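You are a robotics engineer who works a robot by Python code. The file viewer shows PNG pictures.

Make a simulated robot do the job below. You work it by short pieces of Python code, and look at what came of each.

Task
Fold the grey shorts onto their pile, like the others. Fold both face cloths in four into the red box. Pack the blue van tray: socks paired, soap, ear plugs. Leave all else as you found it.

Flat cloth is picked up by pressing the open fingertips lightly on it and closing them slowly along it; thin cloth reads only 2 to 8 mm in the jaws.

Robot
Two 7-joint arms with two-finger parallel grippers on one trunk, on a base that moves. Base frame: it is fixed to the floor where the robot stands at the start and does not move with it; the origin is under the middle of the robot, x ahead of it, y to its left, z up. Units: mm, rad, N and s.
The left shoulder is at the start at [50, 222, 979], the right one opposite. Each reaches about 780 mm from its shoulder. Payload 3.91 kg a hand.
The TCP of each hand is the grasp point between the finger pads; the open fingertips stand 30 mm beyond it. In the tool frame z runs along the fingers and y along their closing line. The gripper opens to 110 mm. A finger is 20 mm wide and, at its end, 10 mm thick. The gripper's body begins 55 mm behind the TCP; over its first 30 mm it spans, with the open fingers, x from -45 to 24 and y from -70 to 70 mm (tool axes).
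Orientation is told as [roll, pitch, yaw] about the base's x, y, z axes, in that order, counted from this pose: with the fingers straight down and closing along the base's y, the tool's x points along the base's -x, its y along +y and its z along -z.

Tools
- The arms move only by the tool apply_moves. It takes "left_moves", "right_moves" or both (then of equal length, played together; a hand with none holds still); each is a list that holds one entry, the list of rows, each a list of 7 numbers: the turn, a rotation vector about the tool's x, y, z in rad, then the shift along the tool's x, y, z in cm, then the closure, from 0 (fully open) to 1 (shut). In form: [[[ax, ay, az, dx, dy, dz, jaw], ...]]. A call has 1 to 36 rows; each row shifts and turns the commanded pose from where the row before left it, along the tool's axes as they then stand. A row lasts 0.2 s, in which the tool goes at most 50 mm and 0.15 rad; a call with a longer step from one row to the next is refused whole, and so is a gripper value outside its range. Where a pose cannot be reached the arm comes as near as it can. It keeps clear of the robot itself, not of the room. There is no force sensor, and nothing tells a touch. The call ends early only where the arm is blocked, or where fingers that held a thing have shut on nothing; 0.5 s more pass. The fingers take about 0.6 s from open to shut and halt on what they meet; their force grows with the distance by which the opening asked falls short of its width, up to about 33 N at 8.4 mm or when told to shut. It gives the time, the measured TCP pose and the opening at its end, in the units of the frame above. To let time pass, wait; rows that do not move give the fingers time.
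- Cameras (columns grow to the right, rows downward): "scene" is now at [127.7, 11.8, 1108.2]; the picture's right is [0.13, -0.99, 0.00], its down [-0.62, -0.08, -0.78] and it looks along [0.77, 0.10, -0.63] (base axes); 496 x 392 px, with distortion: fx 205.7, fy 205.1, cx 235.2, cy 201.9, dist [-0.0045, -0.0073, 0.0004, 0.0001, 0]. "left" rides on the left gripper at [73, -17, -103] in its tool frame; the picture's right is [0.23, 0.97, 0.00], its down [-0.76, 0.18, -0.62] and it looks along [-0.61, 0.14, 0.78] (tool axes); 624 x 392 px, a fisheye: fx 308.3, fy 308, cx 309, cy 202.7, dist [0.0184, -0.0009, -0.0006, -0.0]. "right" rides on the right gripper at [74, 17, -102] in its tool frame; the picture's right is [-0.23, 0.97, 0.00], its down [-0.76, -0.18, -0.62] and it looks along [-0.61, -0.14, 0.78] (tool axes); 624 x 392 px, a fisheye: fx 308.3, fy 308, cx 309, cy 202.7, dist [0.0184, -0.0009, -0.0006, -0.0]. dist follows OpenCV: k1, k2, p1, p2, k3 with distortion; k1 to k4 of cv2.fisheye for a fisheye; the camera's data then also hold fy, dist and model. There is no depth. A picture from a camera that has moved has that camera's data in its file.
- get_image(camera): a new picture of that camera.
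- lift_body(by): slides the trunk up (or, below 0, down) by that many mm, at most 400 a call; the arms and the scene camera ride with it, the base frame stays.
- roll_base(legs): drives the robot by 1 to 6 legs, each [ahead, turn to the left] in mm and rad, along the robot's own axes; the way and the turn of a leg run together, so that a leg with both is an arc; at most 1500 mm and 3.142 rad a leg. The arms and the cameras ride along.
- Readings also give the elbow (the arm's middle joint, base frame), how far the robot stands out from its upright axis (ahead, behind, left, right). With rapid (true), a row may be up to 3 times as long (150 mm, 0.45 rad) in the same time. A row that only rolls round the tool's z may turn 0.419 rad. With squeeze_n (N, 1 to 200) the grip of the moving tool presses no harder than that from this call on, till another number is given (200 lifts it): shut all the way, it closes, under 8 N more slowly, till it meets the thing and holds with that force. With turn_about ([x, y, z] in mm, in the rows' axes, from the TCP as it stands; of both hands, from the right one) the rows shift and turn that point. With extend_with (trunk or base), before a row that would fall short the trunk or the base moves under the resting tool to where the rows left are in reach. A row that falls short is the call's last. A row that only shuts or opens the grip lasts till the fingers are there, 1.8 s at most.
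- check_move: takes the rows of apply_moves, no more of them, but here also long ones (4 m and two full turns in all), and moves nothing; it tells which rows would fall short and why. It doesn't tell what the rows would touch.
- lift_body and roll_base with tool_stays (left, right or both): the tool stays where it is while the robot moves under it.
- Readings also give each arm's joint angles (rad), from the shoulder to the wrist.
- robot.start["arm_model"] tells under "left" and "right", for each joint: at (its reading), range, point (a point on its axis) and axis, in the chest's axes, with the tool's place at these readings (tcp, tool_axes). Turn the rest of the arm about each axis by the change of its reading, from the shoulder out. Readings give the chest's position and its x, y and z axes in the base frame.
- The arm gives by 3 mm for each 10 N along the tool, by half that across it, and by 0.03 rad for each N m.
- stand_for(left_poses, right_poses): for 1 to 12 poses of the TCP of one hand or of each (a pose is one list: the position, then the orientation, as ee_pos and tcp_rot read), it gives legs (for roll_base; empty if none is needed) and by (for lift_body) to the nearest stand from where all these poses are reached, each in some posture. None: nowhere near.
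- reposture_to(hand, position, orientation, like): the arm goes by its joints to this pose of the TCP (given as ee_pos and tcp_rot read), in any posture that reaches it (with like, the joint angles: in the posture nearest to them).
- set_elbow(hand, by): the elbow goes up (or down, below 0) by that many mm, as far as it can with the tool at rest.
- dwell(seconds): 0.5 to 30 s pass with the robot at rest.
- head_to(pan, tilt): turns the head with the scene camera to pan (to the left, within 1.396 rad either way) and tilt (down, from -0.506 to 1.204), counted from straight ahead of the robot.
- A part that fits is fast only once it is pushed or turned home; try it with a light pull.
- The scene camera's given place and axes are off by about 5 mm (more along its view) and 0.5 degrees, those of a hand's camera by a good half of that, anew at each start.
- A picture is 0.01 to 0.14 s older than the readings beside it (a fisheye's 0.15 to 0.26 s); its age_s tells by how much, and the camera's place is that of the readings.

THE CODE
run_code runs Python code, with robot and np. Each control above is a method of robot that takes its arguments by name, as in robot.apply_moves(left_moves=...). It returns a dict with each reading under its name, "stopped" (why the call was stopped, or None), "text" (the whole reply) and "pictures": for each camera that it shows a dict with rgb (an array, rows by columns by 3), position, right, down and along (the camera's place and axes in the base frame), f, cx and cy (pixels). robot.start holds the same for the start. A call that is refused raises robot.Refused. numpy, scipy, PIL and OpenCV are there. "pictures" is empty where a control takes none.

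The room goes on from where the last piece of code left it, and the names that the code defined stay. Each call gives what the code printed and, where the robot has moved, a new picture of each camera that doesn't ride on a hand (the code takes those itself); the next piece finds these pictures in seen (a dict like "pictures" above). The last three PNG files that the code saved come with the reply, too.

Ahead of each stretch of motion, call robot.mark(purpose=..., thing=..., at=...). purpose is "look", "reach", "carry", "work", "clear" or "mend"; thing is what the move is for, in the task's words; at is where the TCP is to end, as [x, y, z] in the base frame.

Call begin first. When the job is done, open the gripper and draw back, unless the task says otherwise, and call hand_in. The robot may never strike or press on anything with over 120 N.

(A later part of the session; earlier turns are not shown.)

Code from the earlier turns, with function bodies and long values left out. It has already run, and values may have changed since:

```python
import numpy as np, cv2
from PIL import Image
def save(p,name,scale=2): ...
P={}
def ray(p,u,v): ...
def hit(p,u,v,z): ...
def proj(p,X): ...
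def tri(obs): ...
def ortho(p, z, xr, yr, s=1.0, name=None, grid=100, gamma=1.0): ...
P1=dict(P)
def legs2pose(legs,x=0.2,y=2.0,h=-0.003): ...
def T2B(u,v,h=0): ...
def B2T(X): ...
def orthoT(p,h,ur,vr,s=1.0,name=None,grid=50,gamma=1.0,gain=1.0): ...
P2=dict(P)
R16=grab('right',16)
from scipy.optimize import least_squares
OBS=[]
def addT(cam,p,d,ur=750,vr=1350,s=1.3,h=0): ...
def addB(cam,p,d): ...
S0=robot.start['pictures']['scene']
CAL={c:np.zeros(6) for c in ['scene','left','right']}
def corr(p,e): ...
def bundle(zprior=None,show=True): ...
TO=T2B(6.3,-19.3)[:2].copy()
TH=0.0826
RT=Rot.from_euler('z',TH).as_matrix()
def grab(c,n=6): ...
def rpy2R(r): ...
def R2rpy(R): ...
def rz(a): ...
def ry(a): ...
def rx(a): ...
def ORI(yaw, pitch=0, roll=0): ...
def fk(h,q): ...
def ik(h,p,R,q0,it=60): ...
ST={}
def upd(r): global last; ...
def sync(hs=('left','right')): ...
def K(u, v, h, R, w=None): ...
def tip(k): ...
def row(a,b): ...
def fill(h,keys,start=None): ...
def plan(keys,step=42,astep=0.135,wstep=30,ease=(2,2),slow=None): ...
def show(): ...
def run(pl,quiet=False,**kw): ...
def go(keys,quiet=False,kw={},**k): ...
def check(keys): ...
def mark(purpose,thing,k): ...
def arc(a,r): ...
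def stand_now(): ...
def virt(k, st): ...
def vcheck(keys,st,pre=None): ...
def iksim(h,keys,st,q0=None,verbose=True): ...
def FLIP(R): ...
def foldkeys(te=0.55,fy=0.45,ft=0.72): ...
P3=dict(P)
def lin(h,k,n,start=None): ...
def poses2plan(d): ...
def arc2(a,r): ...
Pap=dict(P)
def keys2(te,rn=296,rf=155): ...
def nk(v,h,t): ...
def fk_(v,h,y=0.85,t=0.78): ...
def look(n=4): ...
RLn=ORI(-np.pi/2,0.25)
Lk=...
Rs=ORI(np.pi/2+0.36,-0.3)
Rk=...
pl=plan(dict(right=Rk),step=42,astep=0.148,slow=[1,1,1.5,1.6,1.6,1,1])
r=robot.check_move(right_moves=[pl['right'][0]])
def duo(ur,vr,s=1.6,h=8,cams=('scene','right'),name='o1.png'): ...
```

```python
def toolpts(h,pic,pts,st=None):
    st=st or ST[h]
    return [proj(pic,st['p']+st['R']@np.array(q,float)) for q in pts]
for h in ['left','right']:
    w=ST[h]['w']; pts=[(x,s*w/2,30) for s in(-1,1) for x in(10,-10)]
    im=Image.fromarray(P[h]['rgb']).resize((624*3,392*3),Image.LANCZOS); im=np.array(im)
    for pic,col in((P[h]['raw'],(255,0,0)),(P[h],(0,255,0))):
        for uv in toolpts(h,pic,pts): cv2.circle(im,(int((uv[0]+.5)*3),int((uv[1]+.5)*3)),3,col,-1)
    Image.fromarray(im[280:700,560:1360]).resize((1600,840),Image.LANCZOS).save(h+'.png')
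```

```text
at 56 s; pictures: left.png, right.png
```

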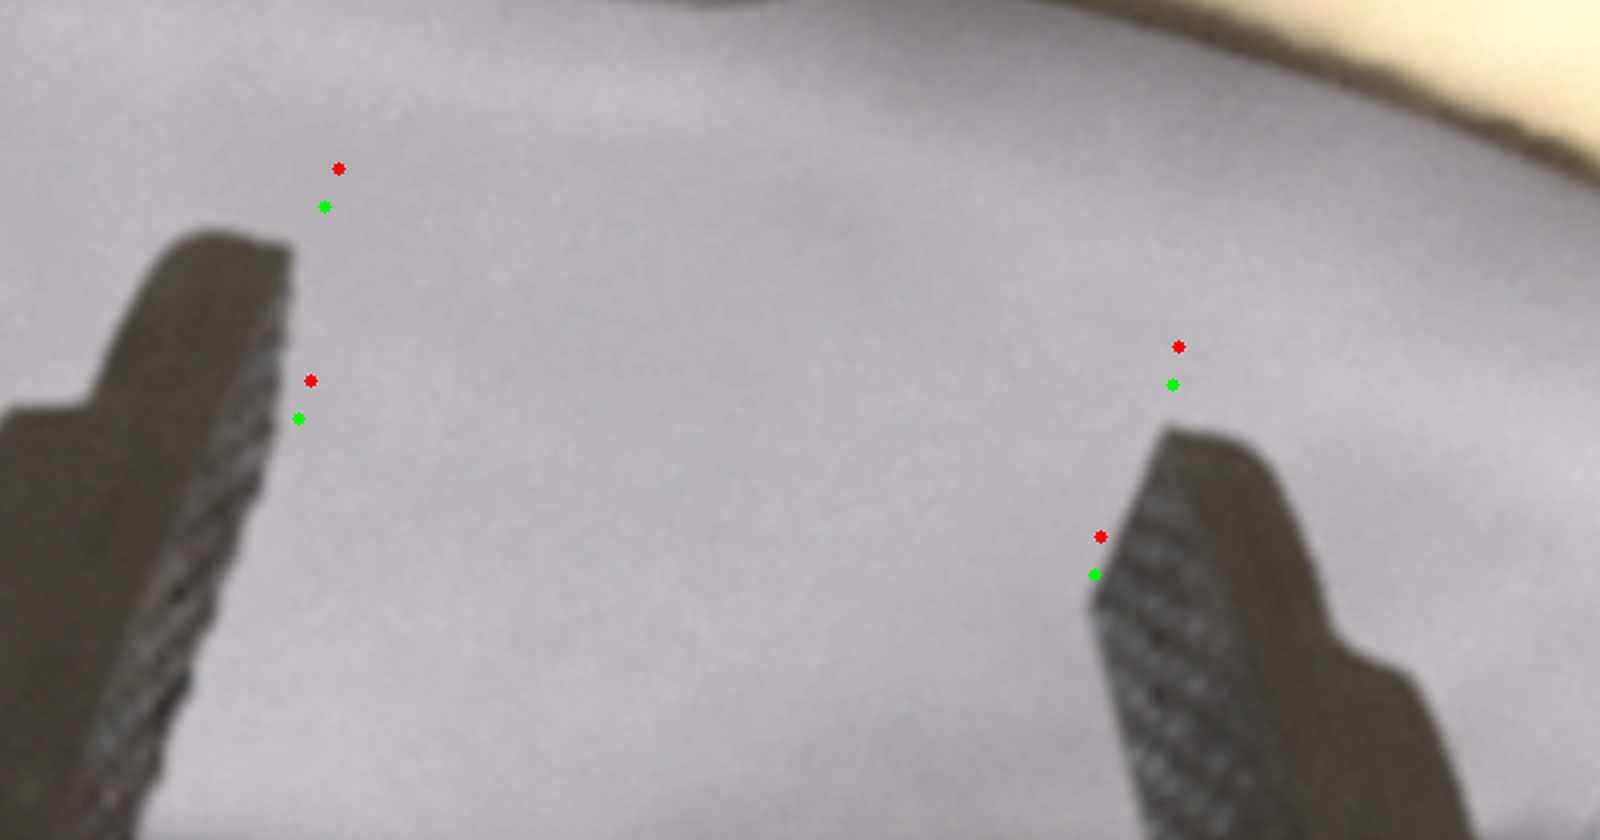

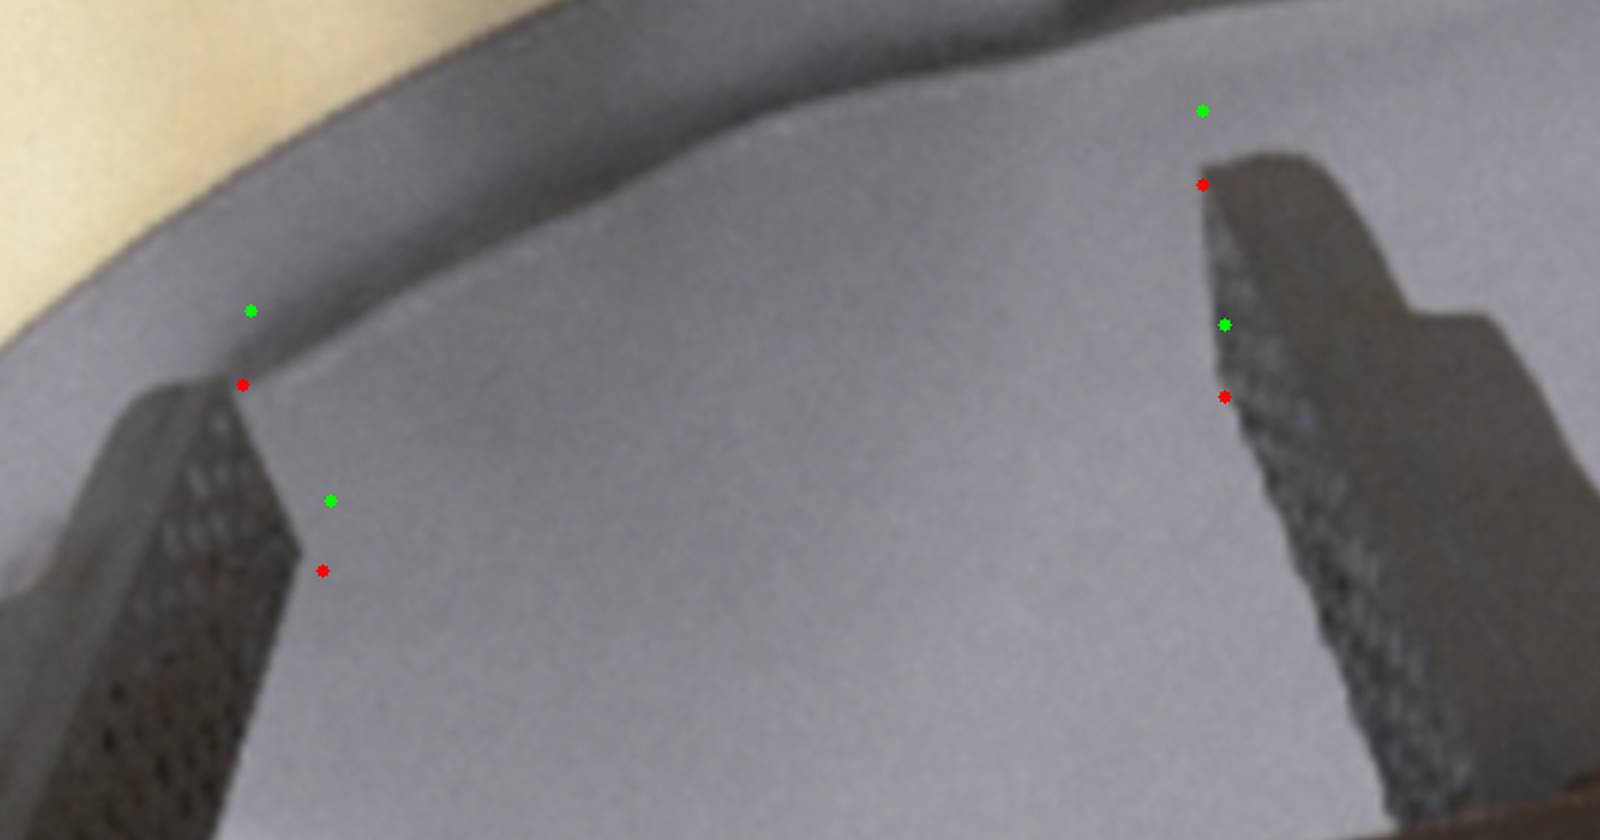

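```python
from scipy.ndimage import map_coordinates
P4=dict(P); ST4={h:dict(ST[h]) for h in('left','right')}
def raw(p): return p.get('raw',p)
PICS=[('scene',S0,0)]+[(c,raw(PP[c]),s) for PP,s in((P1,0),(P2,1),(P3,1),(Pap,1),(P4,2)) for c in('scene','left','right')]
TW,TD=1305.,685.
def edges(cam,p):
    pc=corr(p,CAL[cam]); rgb=p['rgb'].astype(float); out=[]
    for e,pts,nrm in(('f',[(0,v) for v in range(20,1300,40)],(-1,0)),('b',[(TD,v) for v in range(20,1300,40)],(1,0)),('r',[(u,0) for u in range(20,680,40)],(0,-1)),('l',[(u,TW) for u in range(20,680,40)],(0,1))):
        for u,v in pts:
            a=proj(pc,T2B(u,v,1)); b=proj(pc,T2B(u+nrm[0],v+nrm[1],1)); c=proj(pc,T2B(u+nrm[1],v+nrm[0],1))
            if not np.isfinite(a).all(): continue
            t=(c-a)/np.linalg.norm(c-a); n=np.array([t[1],-t[0]]); sc=n@(b-a); n=n*np.sign(sc); sc=abs(sc)
            L=max(5,min(22,20*sc)); ss=np.arange(-L,L,.25); q=a+ss[:,None]*n
            if q[:,0].min()<3 or q[:,1].min()<3 or q[:,0].max()>rgb.shape[1]-4 or q[:,1].max()>rgb.shape[0]-4: continue
            pr=np.stack([map_coordinates(rgb[...,k],[q[:,1],q[:,0]],order=1) for k in range(3)],1); lum=pr.mean(1)
            g=lum[:-8]-lum[8:]
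            cand=[i for i in range(10,len(g)-10) if g[i]>35 and g[i]>=g[max(0,i-6):i+7].max()]
            if not cand: continue
            i=cand[-1]+4; inn=pr[i-11]; ou=pr[i+11]
            if not(inn[0]>185 and inn[1]>170 and (inn[0]-inn[2]>20 or inn.min()>245) and ou.mean()<inn.mean()-60): continue
            if abs(ou[0]-ou[2])<6 or ou[2]>ou[0]: continue
            mid=(inn.mean()+ou.mean())/2; seg=lum[i-11:i+12]; j=np.argmax(seg<mid)
            s=ss[i-11+j]-.25*(mid-seg[j])/(seg[j-1]-seg[j]+1e-9)
            out.append((e,a+s*n,sc))
    return out
EO=[(c,p,s,edges(c,p)) for c,p,s in PICS]
print([len(e[3]) for e in EO])
def cr(X,Y): return ((1120+X)/6-.5,(560+Y)/6-.5)
FO=[('left',raw(P4['left']),ST4['left'],70.1,[(-1,1,cr(292,245)),(1,1,cr(1168,427)),(1,-1,cr(1090,602))]),
    ('right',raw(P4['right']),ST4['right'],80.3,[(-1,1,cr(225,373)),(-1,-1,cr(303,552)),(1,1,cr(1200,168)),(1,-1,cr(1220,372))])]
def hits(p,uv,z):
    return np.array([hit(p,a,b,z) for a,b in uv])
def stand_of(p):
    return 0 if p['position'][1]<250 else 1
def bundle2():
    names=sorted({o[2] for o in OBS if o[2][0] not in 'wF'}); cams=['scene','left','right']
    X0=[hit(corr(o[1],CAL[o[0]]),o[3],o[4],803)[:2] for o in [[o for o in OBS if o[2]==n][0] for n in names]]
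    # 0-17 cams,18 z,19-23 table,24-29 stands 0 and 2,30 half width,31 opening offset
    x0=np.r_[np.zeros(18),800,TO,TH,TW,TD,np.zeros(6),10,0,np.ravel(X0)]
    cen={0:np.array([0,0,0.]),1:np.array([277,392,0.]),2:np.array([277,392,0.])}
    def pc(x,cam,p,s):
        q=corr(p,x[6*cams.index(cam):6*cams.index(cam)+6])
        if s!=2:
            d=x[24+3*s:27+3*s]; M=rz(d[2]); q['position']=M@(q['position']-cen[s])+cen[s]+[d[0],d[1],0]
            for k in('right','down','along'): q[k]=M@q[k]
        return q
    RAYS=[]
    for c,p,s,E in EO:
        M=np.stack([p['right'],p['down'],p['along']],1)
        RAYS.append(np.array([M.T@ray(p,*uv) for e,uv,sc in E]).reshape(-1,3))
    def res(x):
        out=[]
        for cam,p,n,u,v in OBS:
            if n not in names: continue
            i=names.index(n); out+=list((proj(pc(x,cam,p,stand_of(p)),[x[32+2*i],x[33+2*i],x[18]+3])-[u,v])/0.6)
        Rt=rz(x[21])
        for (c,p,s,E),D in zip(EO,RAYS):
            if not E: continue
            q=pc(x,c,p,s); d=D@np.stack([q['right'],q['down'],q['along']]); X=q['position']+d*((x[18]-q['position'][2])/d[:,2:3])
            T=(X-[x[19],x[20],0])@Rt
            out+=[({'f':t[0],'b':t[0]-x[23],'r':t[1],'l':t[1]-x[22]}[e])*sc/1.0 for t,(e,uv,sc) in zip(T,E)]
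        for cam,p,st,w,L in FO:
            q=corr(p,x[6*cams.index(cam):6*cams.index(cam)+6])
            for sy,sx,uv in L: out+=list((proj(q,st['p']+st['R']@[sx*x[30],sy*(w+x[31])/2,30])-uv)/0.7)
        for j,c in enumerate(cams):
            sp,sr=(5,0.009) if c=='scene' else (3,0.005)
            out+=list(x[6*j:6*j+3]/sp)+list(x[6*j+3:6*j+6]/sr)
        out+=[(x[18]-800.3)/1.2]+list(x[24:30]/[5,5,.006,5,5,.006])+[(x[30]-10)/1,x[31]/1]
        return np.array(out)
    s=least_squares(res,x0,x_scale='jac',loss='cauchy',f_scale=1.5,max_nfev=40); x=s.x
    print('z',x[18],'table',x[19:24],'stands',np.round(x[24:30],4),'fing',x[30:32],'median',np.median(abs(s.fun)),'out',np.mean(abs(s.fun)>3))
    for j,c in enumerate(cams): print(c,np.round(x[6*j:6*j+3],1),np.round(x[6*j+3:6*j+6],4))
    return x
xb=bundle2(); print(TO,TH)
```

```text
[42, 46, 42, 28, 14, 14, 10, 13, 16, 15, 12, 3, 12, 27, 6, 0]
z 800.0000000034881 table [ 5.75897081e+02 -4.57703372e+02  8.26000000e-02  1.30500000e+03
  6.85000000e+02] stands [-0. -0. -0.  0. -0. -0.] fing [ 1.00000000e+01 -1.89908125e-09] median 1.817538581703767 out 0.2765432098765432
scene [ 0. -0.  0.] [-0.  0. -0.]
left [ 0. -0. -0.] [0. 0. 0.]
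right [0. 0. 0.] [-0. -0.  0.]
[ 575.89708081 -457.70337175] 0.0826
at 56 s; pictures: none, as the robot has not moved
```

```python
_ls=least_squares
def least_squares(f,x0,**k):
    sc=np.ones(len(x0)); 
    for i in (3,4,5,9,10,11,15,16,17,21,26,29): sc[i]=0.002
    g=lambda y: f(x0+y*sc)
    jac=lambda y: np.stack([(g(y+1e-3*e)-g0)/1e-3 for g0 in [g(y)] for e in np.eye(len(y))],1)
    s=_ls(g,np.zeros(len(x0)),jac=jac,loss='soft_l1',f_scale=1.0,max_nfev=12)
    s=_ls(g,s.x,jac=jac,loss='cauchy',f_scale=1.5,max_nfev=10); s.x=x0+s.x*sc; return s
xb=bundle2(); least_squares=_ls
```

```text
z 800.7692813621708 table [ 5.70436524e+02 -4.54734156e+02  8.26410006e-02  1.30314711e+03
  6.96175744e+02] stands [ 0.8442 -0.4777 -0.0013  0.336  -0.2605  0.0018] fing [9.66866853 3.31173172] median 0.21898156890389828 out 0.009876543209876543
scene [-1.   0.6 -2.5] [-0.0058  0.0082  0.0014]
left [ 2.1 -4.7 -1.2] [ 0.0076  0.002  -0.0034]
right [ 1.8  0.7 -3.7] [-0.01   -0.0035 -0.0019]
at 56 s; pictures: none, as the robot has not moved
```

```python
for j,c in enumerate(['scene','left','right']): CAL[c]=xb[6*j:6*j+6].copy()
TO=xb[19:21].copy(); ZT=800.7; TW,TD=1303.,696.
look(8); duo((-50,560),(550,1050))
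im=P['right']['rgb']
def crop(p,box,s,name=None,gamma=1.0,gain=1.0):
    x0,y0,x1,y1=box; im=np.clip(255*gain*(p['rgb'][y0:y1,x0:x1]/255.)**gamma,0,255).astype(np.uint8)
    im=Image.fromarray(im).resize(((x1-x0)*s,(y1-y0)*s),Image.LANCZOS)
    if name: im.save(name)
    return np.array(im)
Image.fromarray(np.hstack([crop(P['right'],(470,30,570,130),8,gamma=1.5,gain=1.9),crop(P['right'],(105,160,205,260),8,gamma=1.5,gain=1.9)])).save('o2.png')
save(P['left'],'left.png')
```

```text
at 56 s; pictures: o1.png, o2.png, left.png
```

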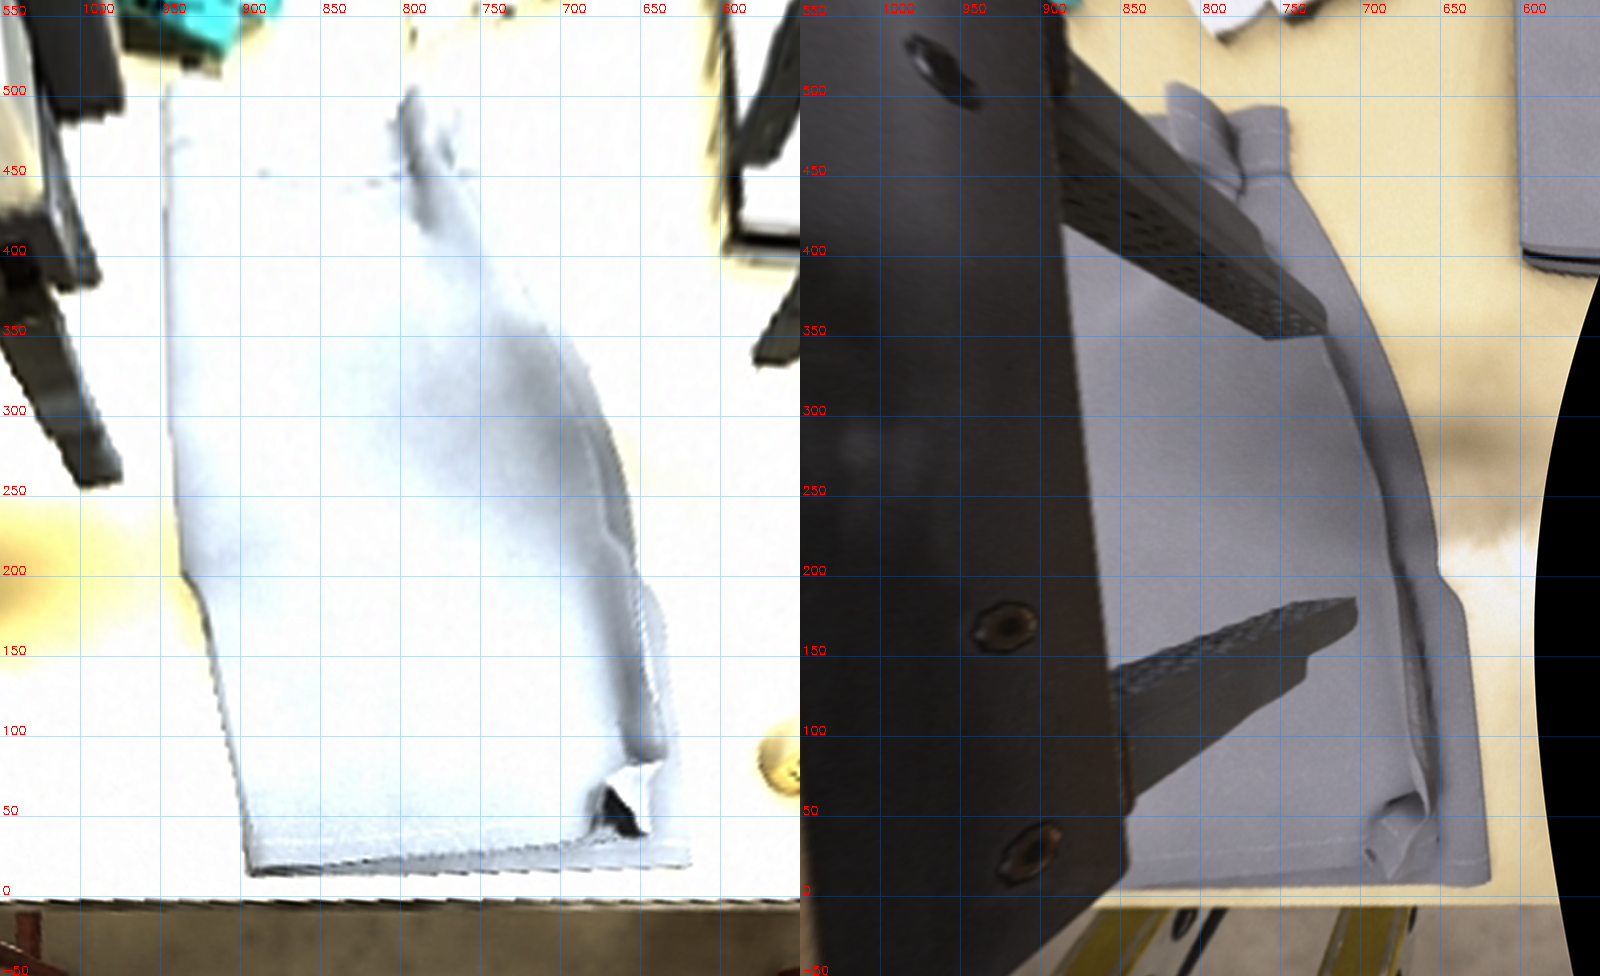

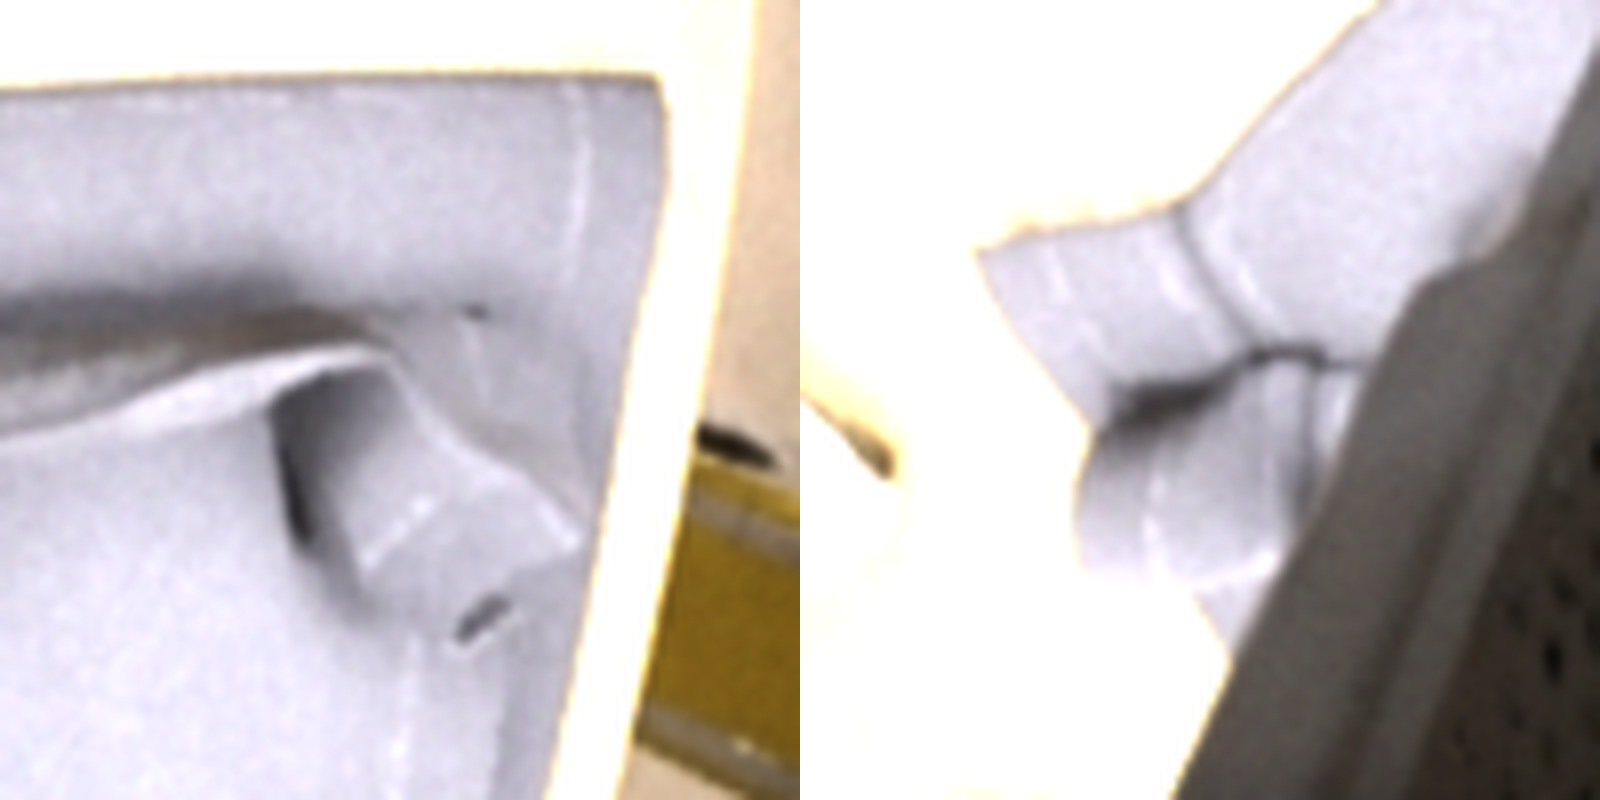

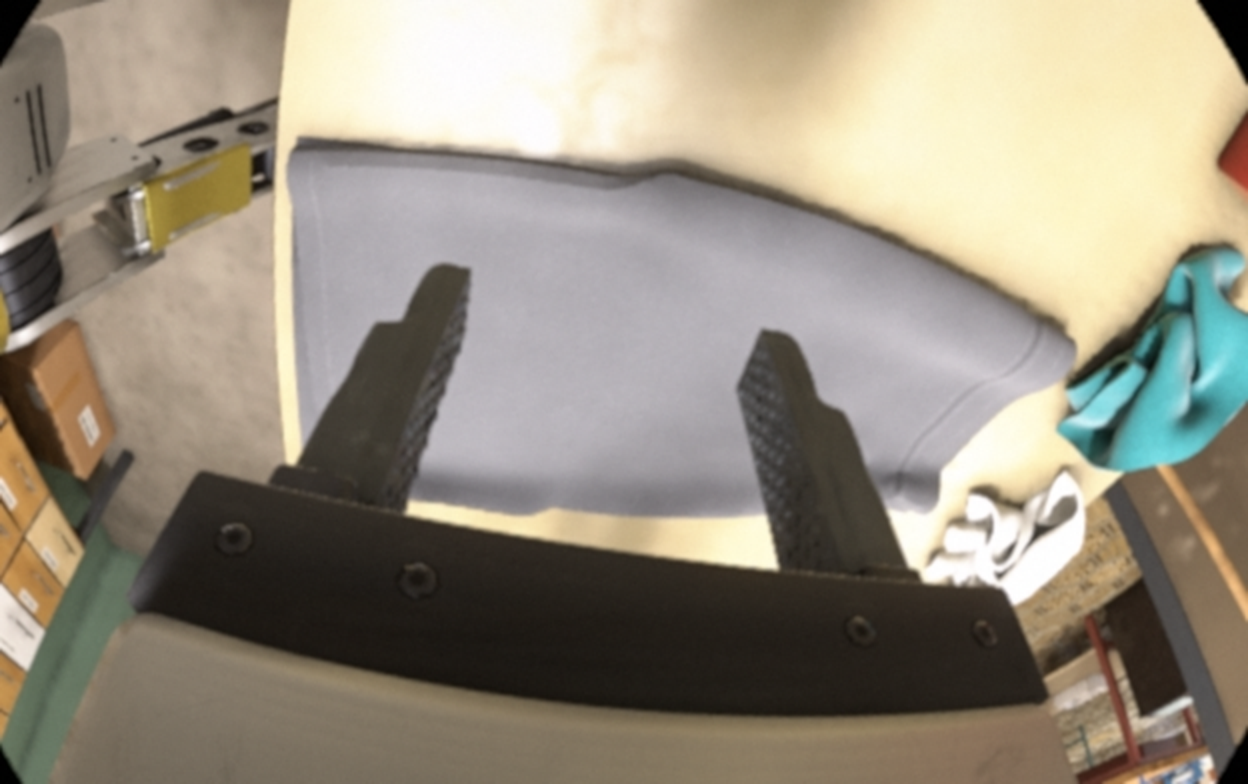

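```python
Rw=ORI(np.pi/2,-0.15,-0.6); Rh=ORI(np.pi/2-0.1,-0.3,0)
Rk=[K(400,810,80,ORI(np.pi/2,-0.1,-0.4),20),K(458,845,30,Rw,0),K(461,828,15,Rw),K(466,780,15,Rw),K(470,738,14,Rw),K(445,722,55,Rw),
    K(130,735,70,Rh,12),K(58,735,28,Rh,14),K(52,715,11,Rh),K(38,665,11,Rh),K(24,615,11,Rh),K(30,612,50,Rh),K(200,660,150,ORI(np.pi/2,0),80)]
mark("work","smooth the grey shorts' curled corners",Rk[-3])
pl=plan(dict(right=Rk),step=46,astep=0.148,slow=[1,1,1.5,1.8,1.8,1,1,1,1.5,1.8,1.8,1,1])
def chk(pl):
    r=robot.check_move(**{h+'_moves':[pl[h][0][:36]] for h in pl}); ok='every row' in r['text']
    if not ok: print(r['text'])
    return ok
print(len(pl['right'][0]))
if chk(pl):
    run(pl); look()
    save(P['right'],'right.png'); duo((-50,560),(550,1050))
```

```text
35
right hand would fall short: row 21, 22, 23 (row 21: joint 6, 7 at its end (1 is at the shoulder); short by 17.0 mm and 0.035 rad; another posture of the arm reaches the last pose; with extend_with the robot looks for a place from which the rows are in reach)
at 56 s; pictures: scene
```

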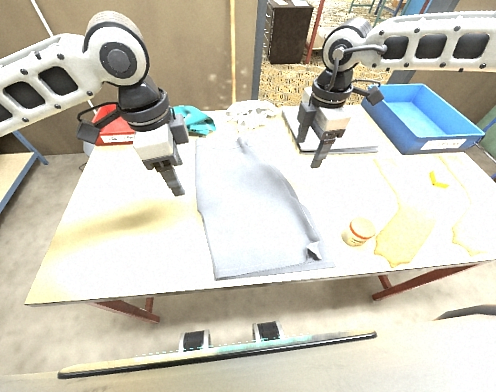

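```python
Rh=ORI(np.pi/2+0.35,0,0)
Rk=[K(400,810,80,ORI(np.pi/2,-0.1,-0.4),20),K(458,845,30,Rw,0),K(461,828,15,Rw),K(466,780,15,Rw),K(470,738,14,Rw),K(445,722,55,Rw),
    K(130,735,70,Rh,0),K(58,735,25,Rh),K(52,715,8,Rh),K(38,665,8,Rh),K(24,615,8,Rh),K(30,612,50,Rh),K(200,660,150,ORI(np.pi/2+0.1,0),80)]
pl=plan(dict(right=Rk),step=46,astep=0.148,slow=[1,1,1.5,1.8,1.8,1,1,1,1.5,1.8,1.8,1,1])
print(len(pl['right'][0]))
if chk(pl):
    run(pl); look()
    save(P['right'],'right.png'); duo((-50,560),(550,1050))
```

```text
35
NOTE ["right joints allow a turn about the tool's z of: [0.524, -5.411]"]
rows 35
left tip [175.4 948.7 168.2] cmd [175.2 946.6 168.3] ang err 0.003 w 70.1 q [ 1.42  0.56 -1.32  1.91  1.52 -1.67 -0.16] elb [  81. 1238.  332.]
right tip [200.5 660.2 150. ] cmd [200. 660. 150.] ang err 0.002 w 80.0 q [ 1.74  0.91 -1.77  1.92 -1.5   1.47  2.48] elb [ 31. 428. 396.]
chest [-223.  868.  368.] hd 0.018 t 62.9
at 63 s; pictures: scene, right.png, o1.png
```

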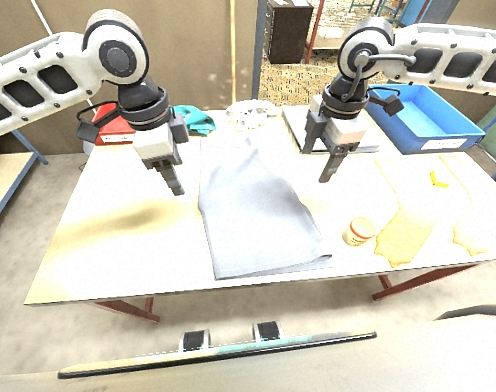

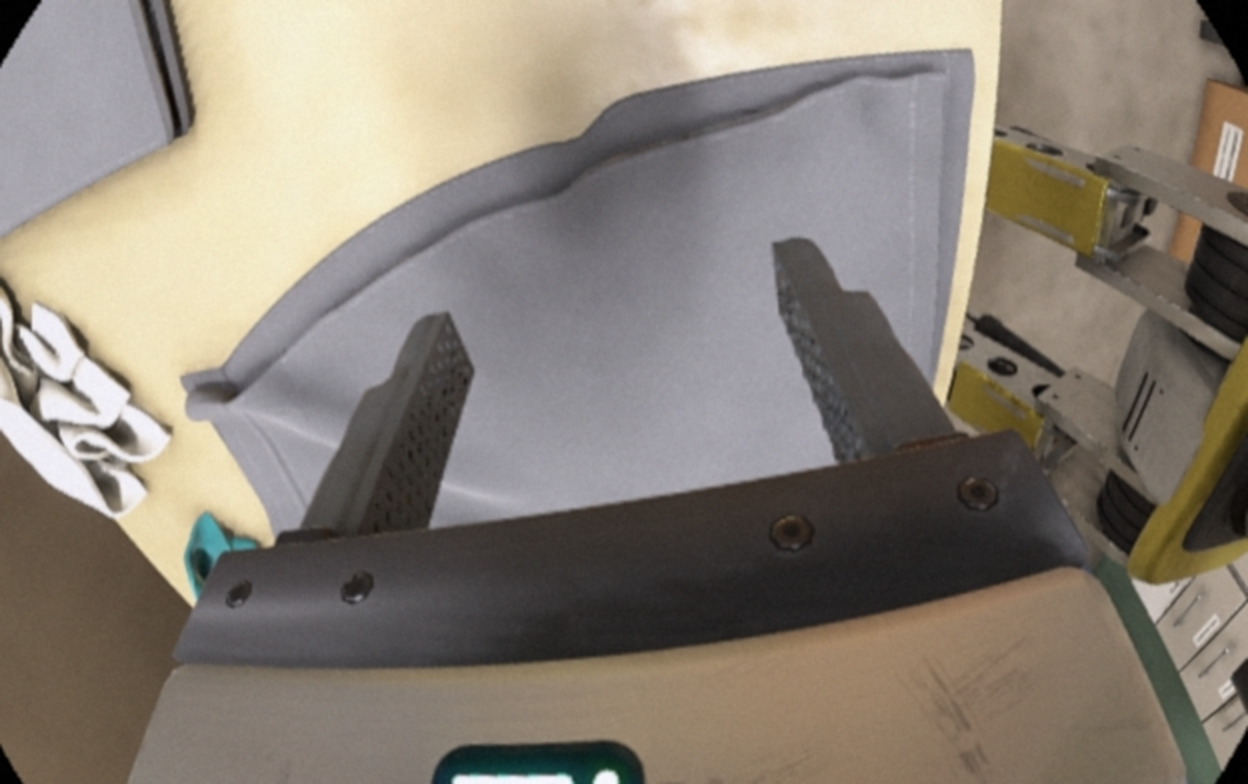

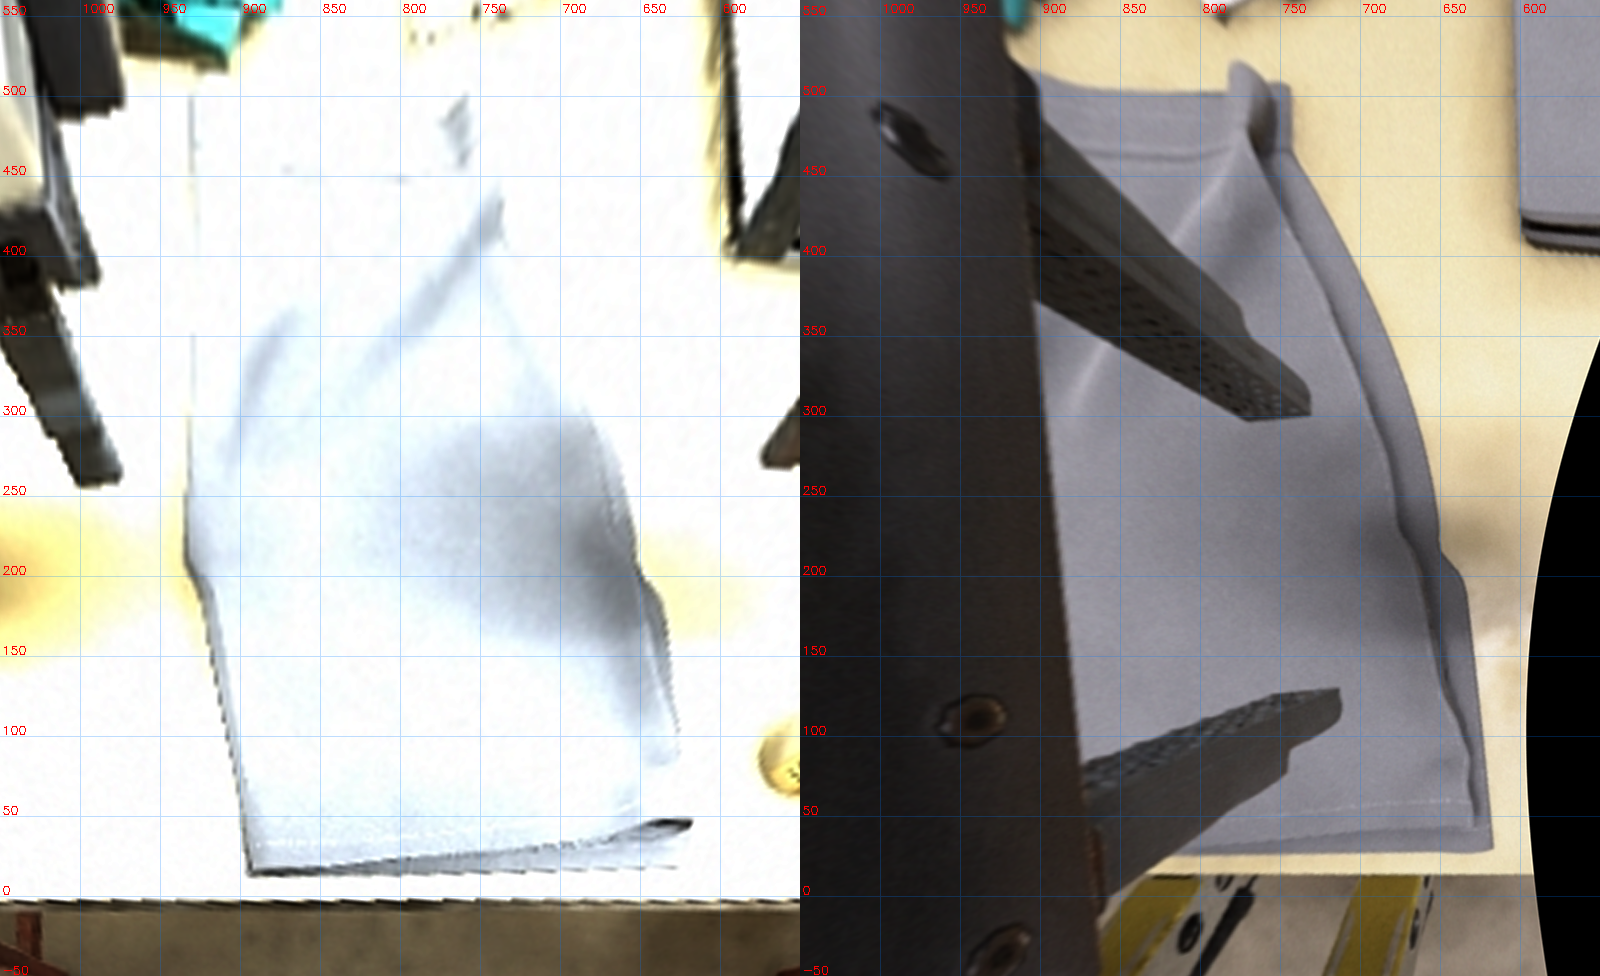

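```python
upd(robot.dwell(seconds=0.5)); look(8); P5=dict(P)
duo((-50,560),(550,1050))
def recal(p,c): return corr(raw(p),CAL[c])
orthoT(recal(R16,'right'),22,(330,720),(270,680),2.5,'o2.png',gamma=1.5,gain=1.5)
def side(p,v,ur,hr,s=1.0,st=None):
    us=np.arange(ur[0],ur[1],1/s); hs=np.arange(hr[1],hr[0],-1/s); U,H=np.meshgrid(us,hs)
    if st is None: W=np.stack([U,np.full_like(U,v),H],-1)@RT.T+[TO[0],TO[1],ZT]
    else: W=np.stack([U,np.full_like(U,v),H],-1)@rz(st[2]).T+[st[0],st[1],ZT]
    uv=np.nan_to_num(proj(p,W),nan=-100).astype(np.float32); im=np.ascontiguousarray(cv2.remap(p['rgb'],uv[...,0],uv[...,1],cv2.INTER_CUBIC))
    for x in np.arange(np.ceil(ur[0]/100)*100,ur[1],100):
        c=int((x-ur[0])*s); cv2.line(im,(c,0),(c,im.shape[0]),(0,120,255),1); cv2.putText(im,str(int(x)),(c+2,12),0,.4,(255,0,0),1)
    for x in np.arange(np.ceil(hr[0]/100)*100,hr[1],100):
        r=int((hr[1]-x)*s); cv2.line(im,(0,r),(im.shape[1],r),(0,120,255),1); cv2.putText(im,str(int(x)),(2,r-2),0,.4,(255,0,0),1)
    return im
Image.fromarray(np.hstack([side(P['left'],120,(-200,400),(-600,400),1,(277,392,0.1)),side(recal(P3['left'],'left'),120,(-200,400),(-600,400),1,(277,392,0.709))])).save('o3.png')
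```

```text
at 63 s; pictures: scene, o1.png, o2.png, o3.png
```

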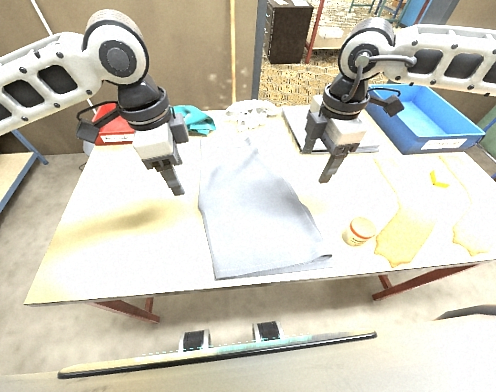

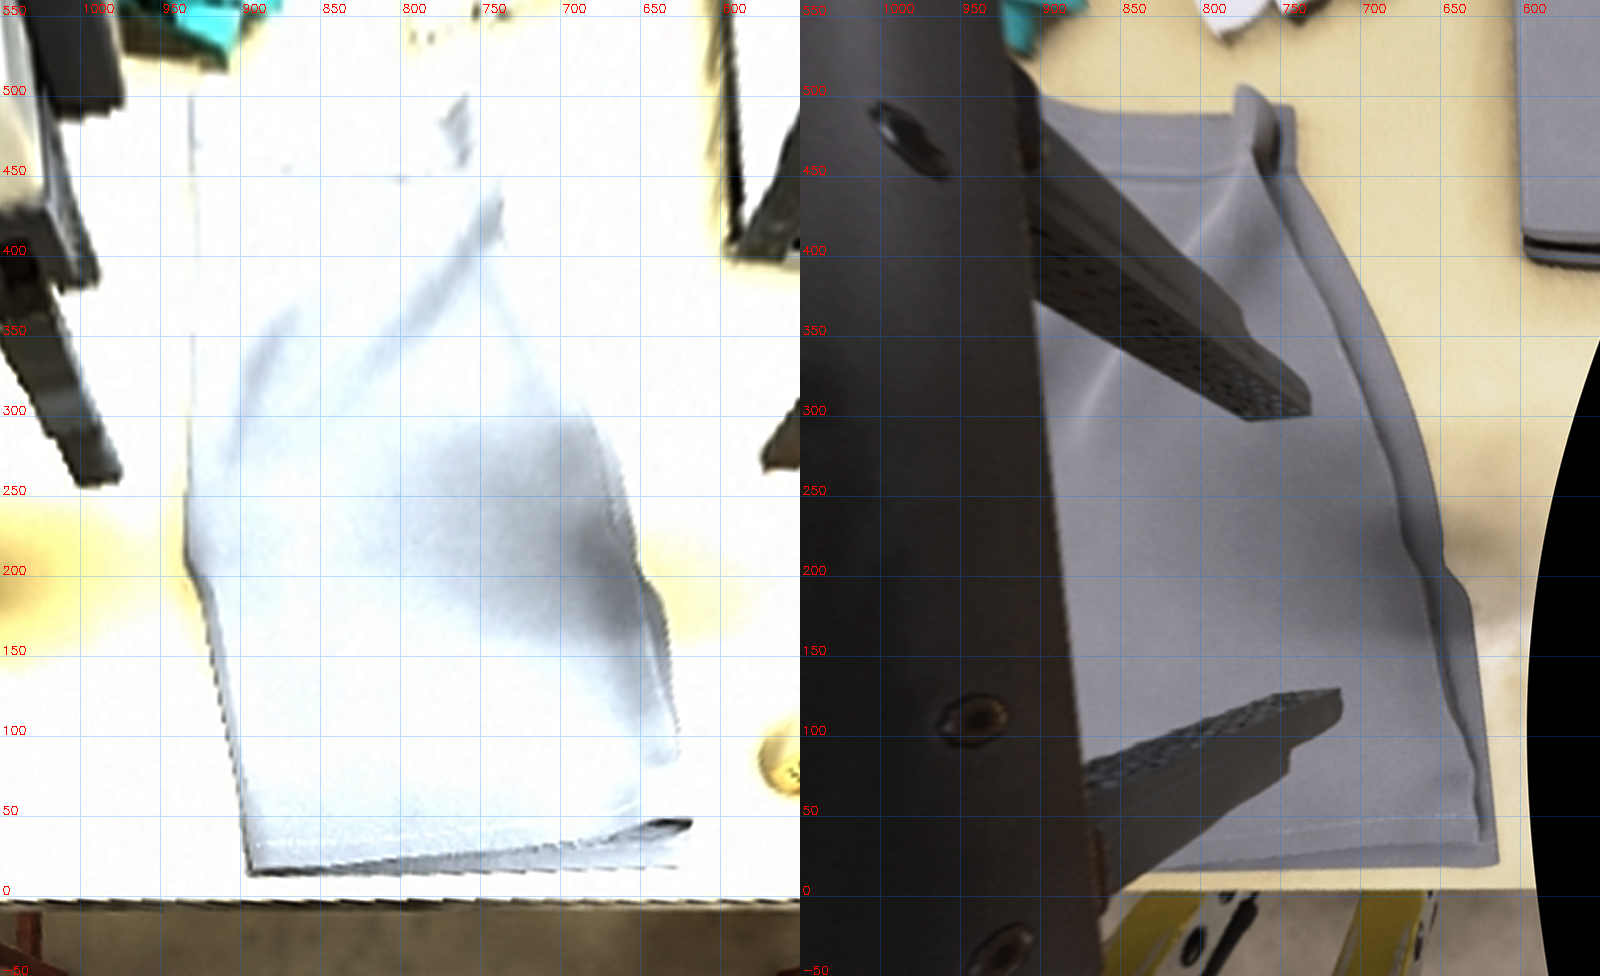

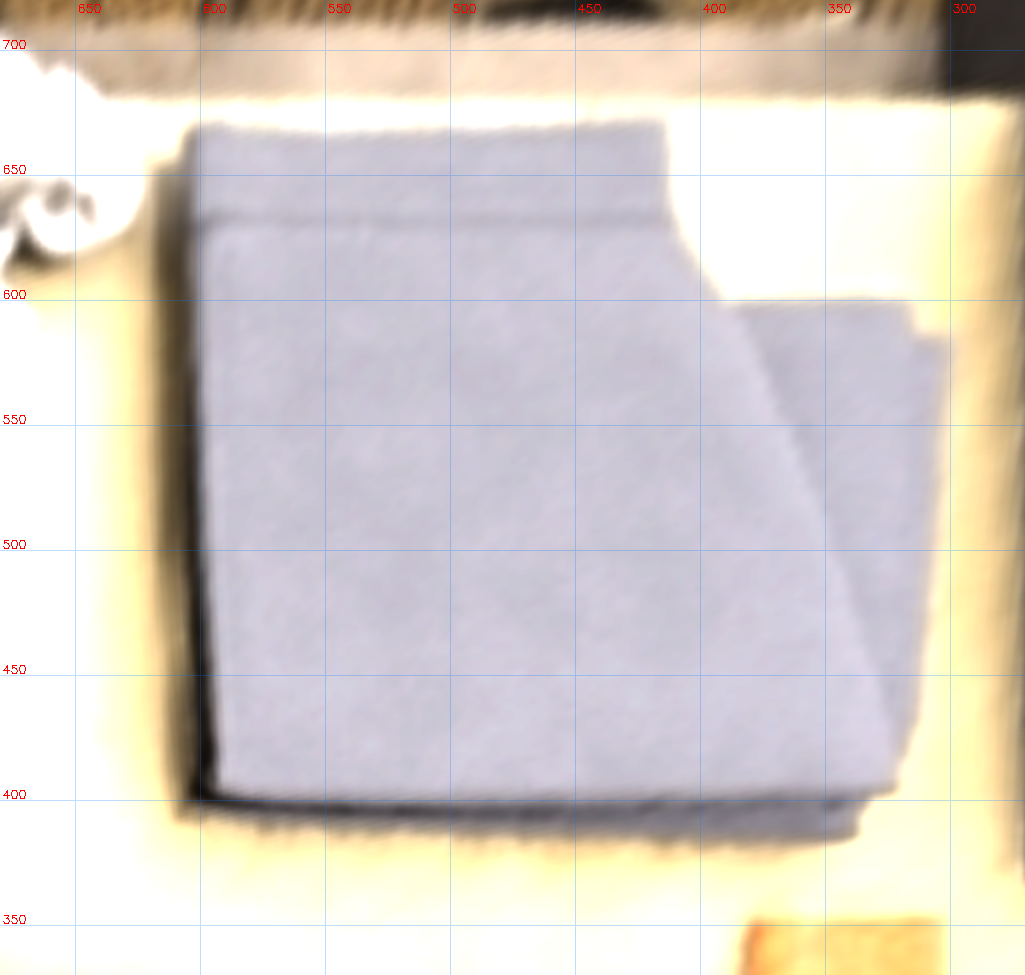

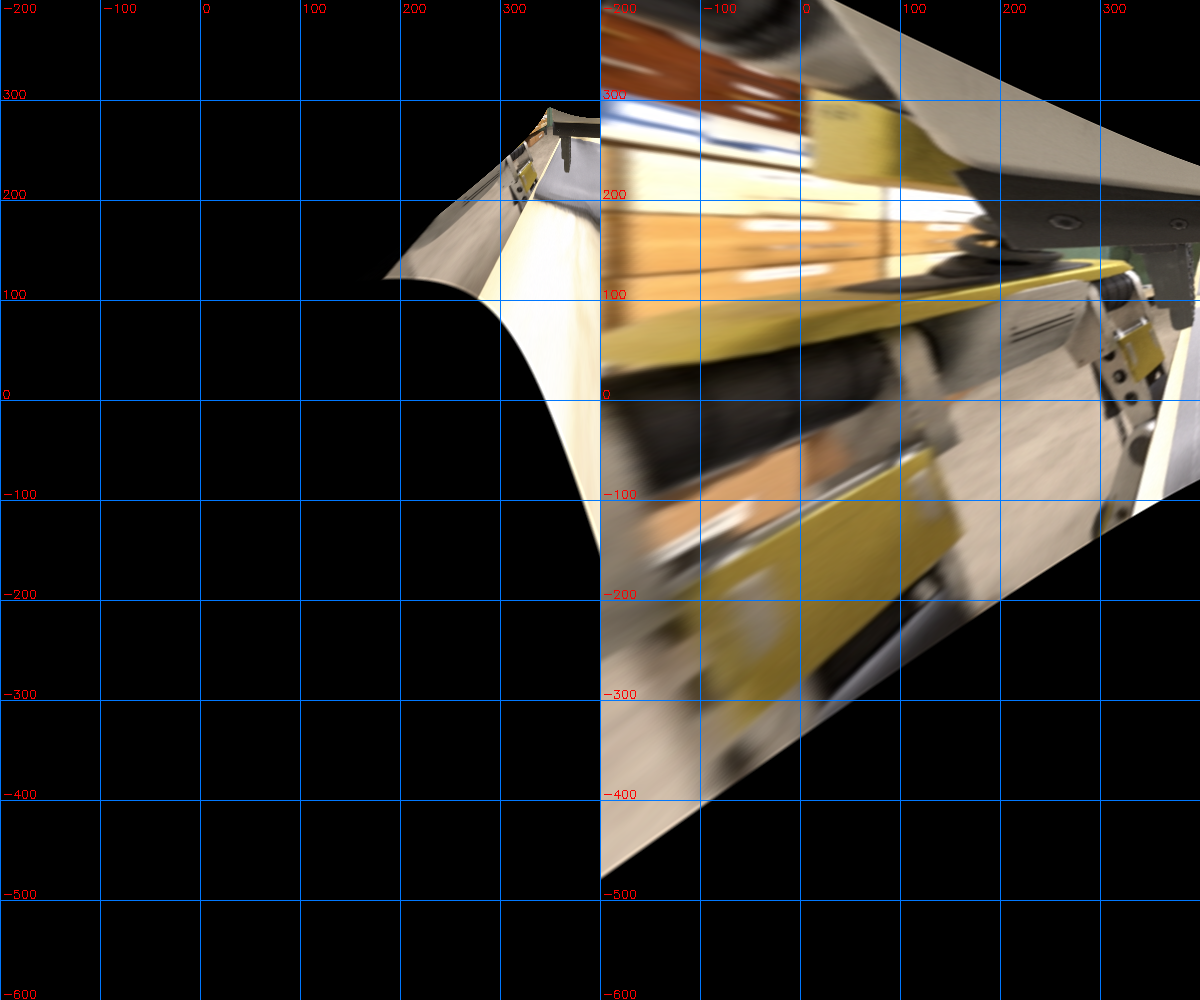

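```python
def OL(t=0,p=0): return ORI(-np.pi/2,p,t)     # left, closing along u, fingers lean ahead by t
def OR_(t=0,p=0): return ORI(np.pi/2,p,-t)
sB=(-135,458,0,370)
path=[(320,340,0.6),(650,290,1.25),(590,225,1.15),(500,130,0.95),(400,38,0.8)]
vcheck(dict(left=[K(u,573,h,OL(t),0) for u,h,t in path],right=[K(u,343,h,OR_(t),0) for u,h,t in path]),sB)
_run=run
def run(pl,quiet=False,hold=0,**kw):
    if hold:
        pl={h:(r+[[0.]*6+[r[-1][6]]]*hold,p+[p[-1]]*hold) for h,(r,p) in pl.items()}
    return _run(pl,quiet,**kw)
Lk=[K(226,912,45,OL(),70),K(226,910,2,OL(),70)]; Rk=[K(226,680,45,OR_(),70),K(226,680,2,OR_(),70)]
mark("reach","the grey shorts' cross fold line",Rk[-1])
pl=plan(dict(left=Lk,right=Rk),slow=[1,2],ease=(2,2))
if chk(pl):
    run(pl,hold=1); look(); save(P['left'],'left.png'); save(P['right'],'right.png')
```

```text
every row is in reach
NOTE ["left joints allow a turn about the tool's z of: [2.618, -4.189]", "right joints allow a turn about the tool's z of: [0.349, -5.585]"]
rows 9
left tip [226.5 910.9   5.7] cmd [226. 910.   2.] ang err 0.009 w 69.4 q [ 1.22  0.3  -1.56  1.46  1.24 -1.44 -0.41] elb [  95. 1164.  268.]
right tip [226.4 680.5   3.9] cmd [226. 680.   2.] ang err 0.005 w 69.4 q [ 1.45  0.73 -1.89  1.67 -1.71  1.18  2.58] elb [ 67. 467. 334.]
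chest [-224.  868.  368.] hd 0.018 t 65.9
at 66 s; pictures: scene, left.png, right.png
```

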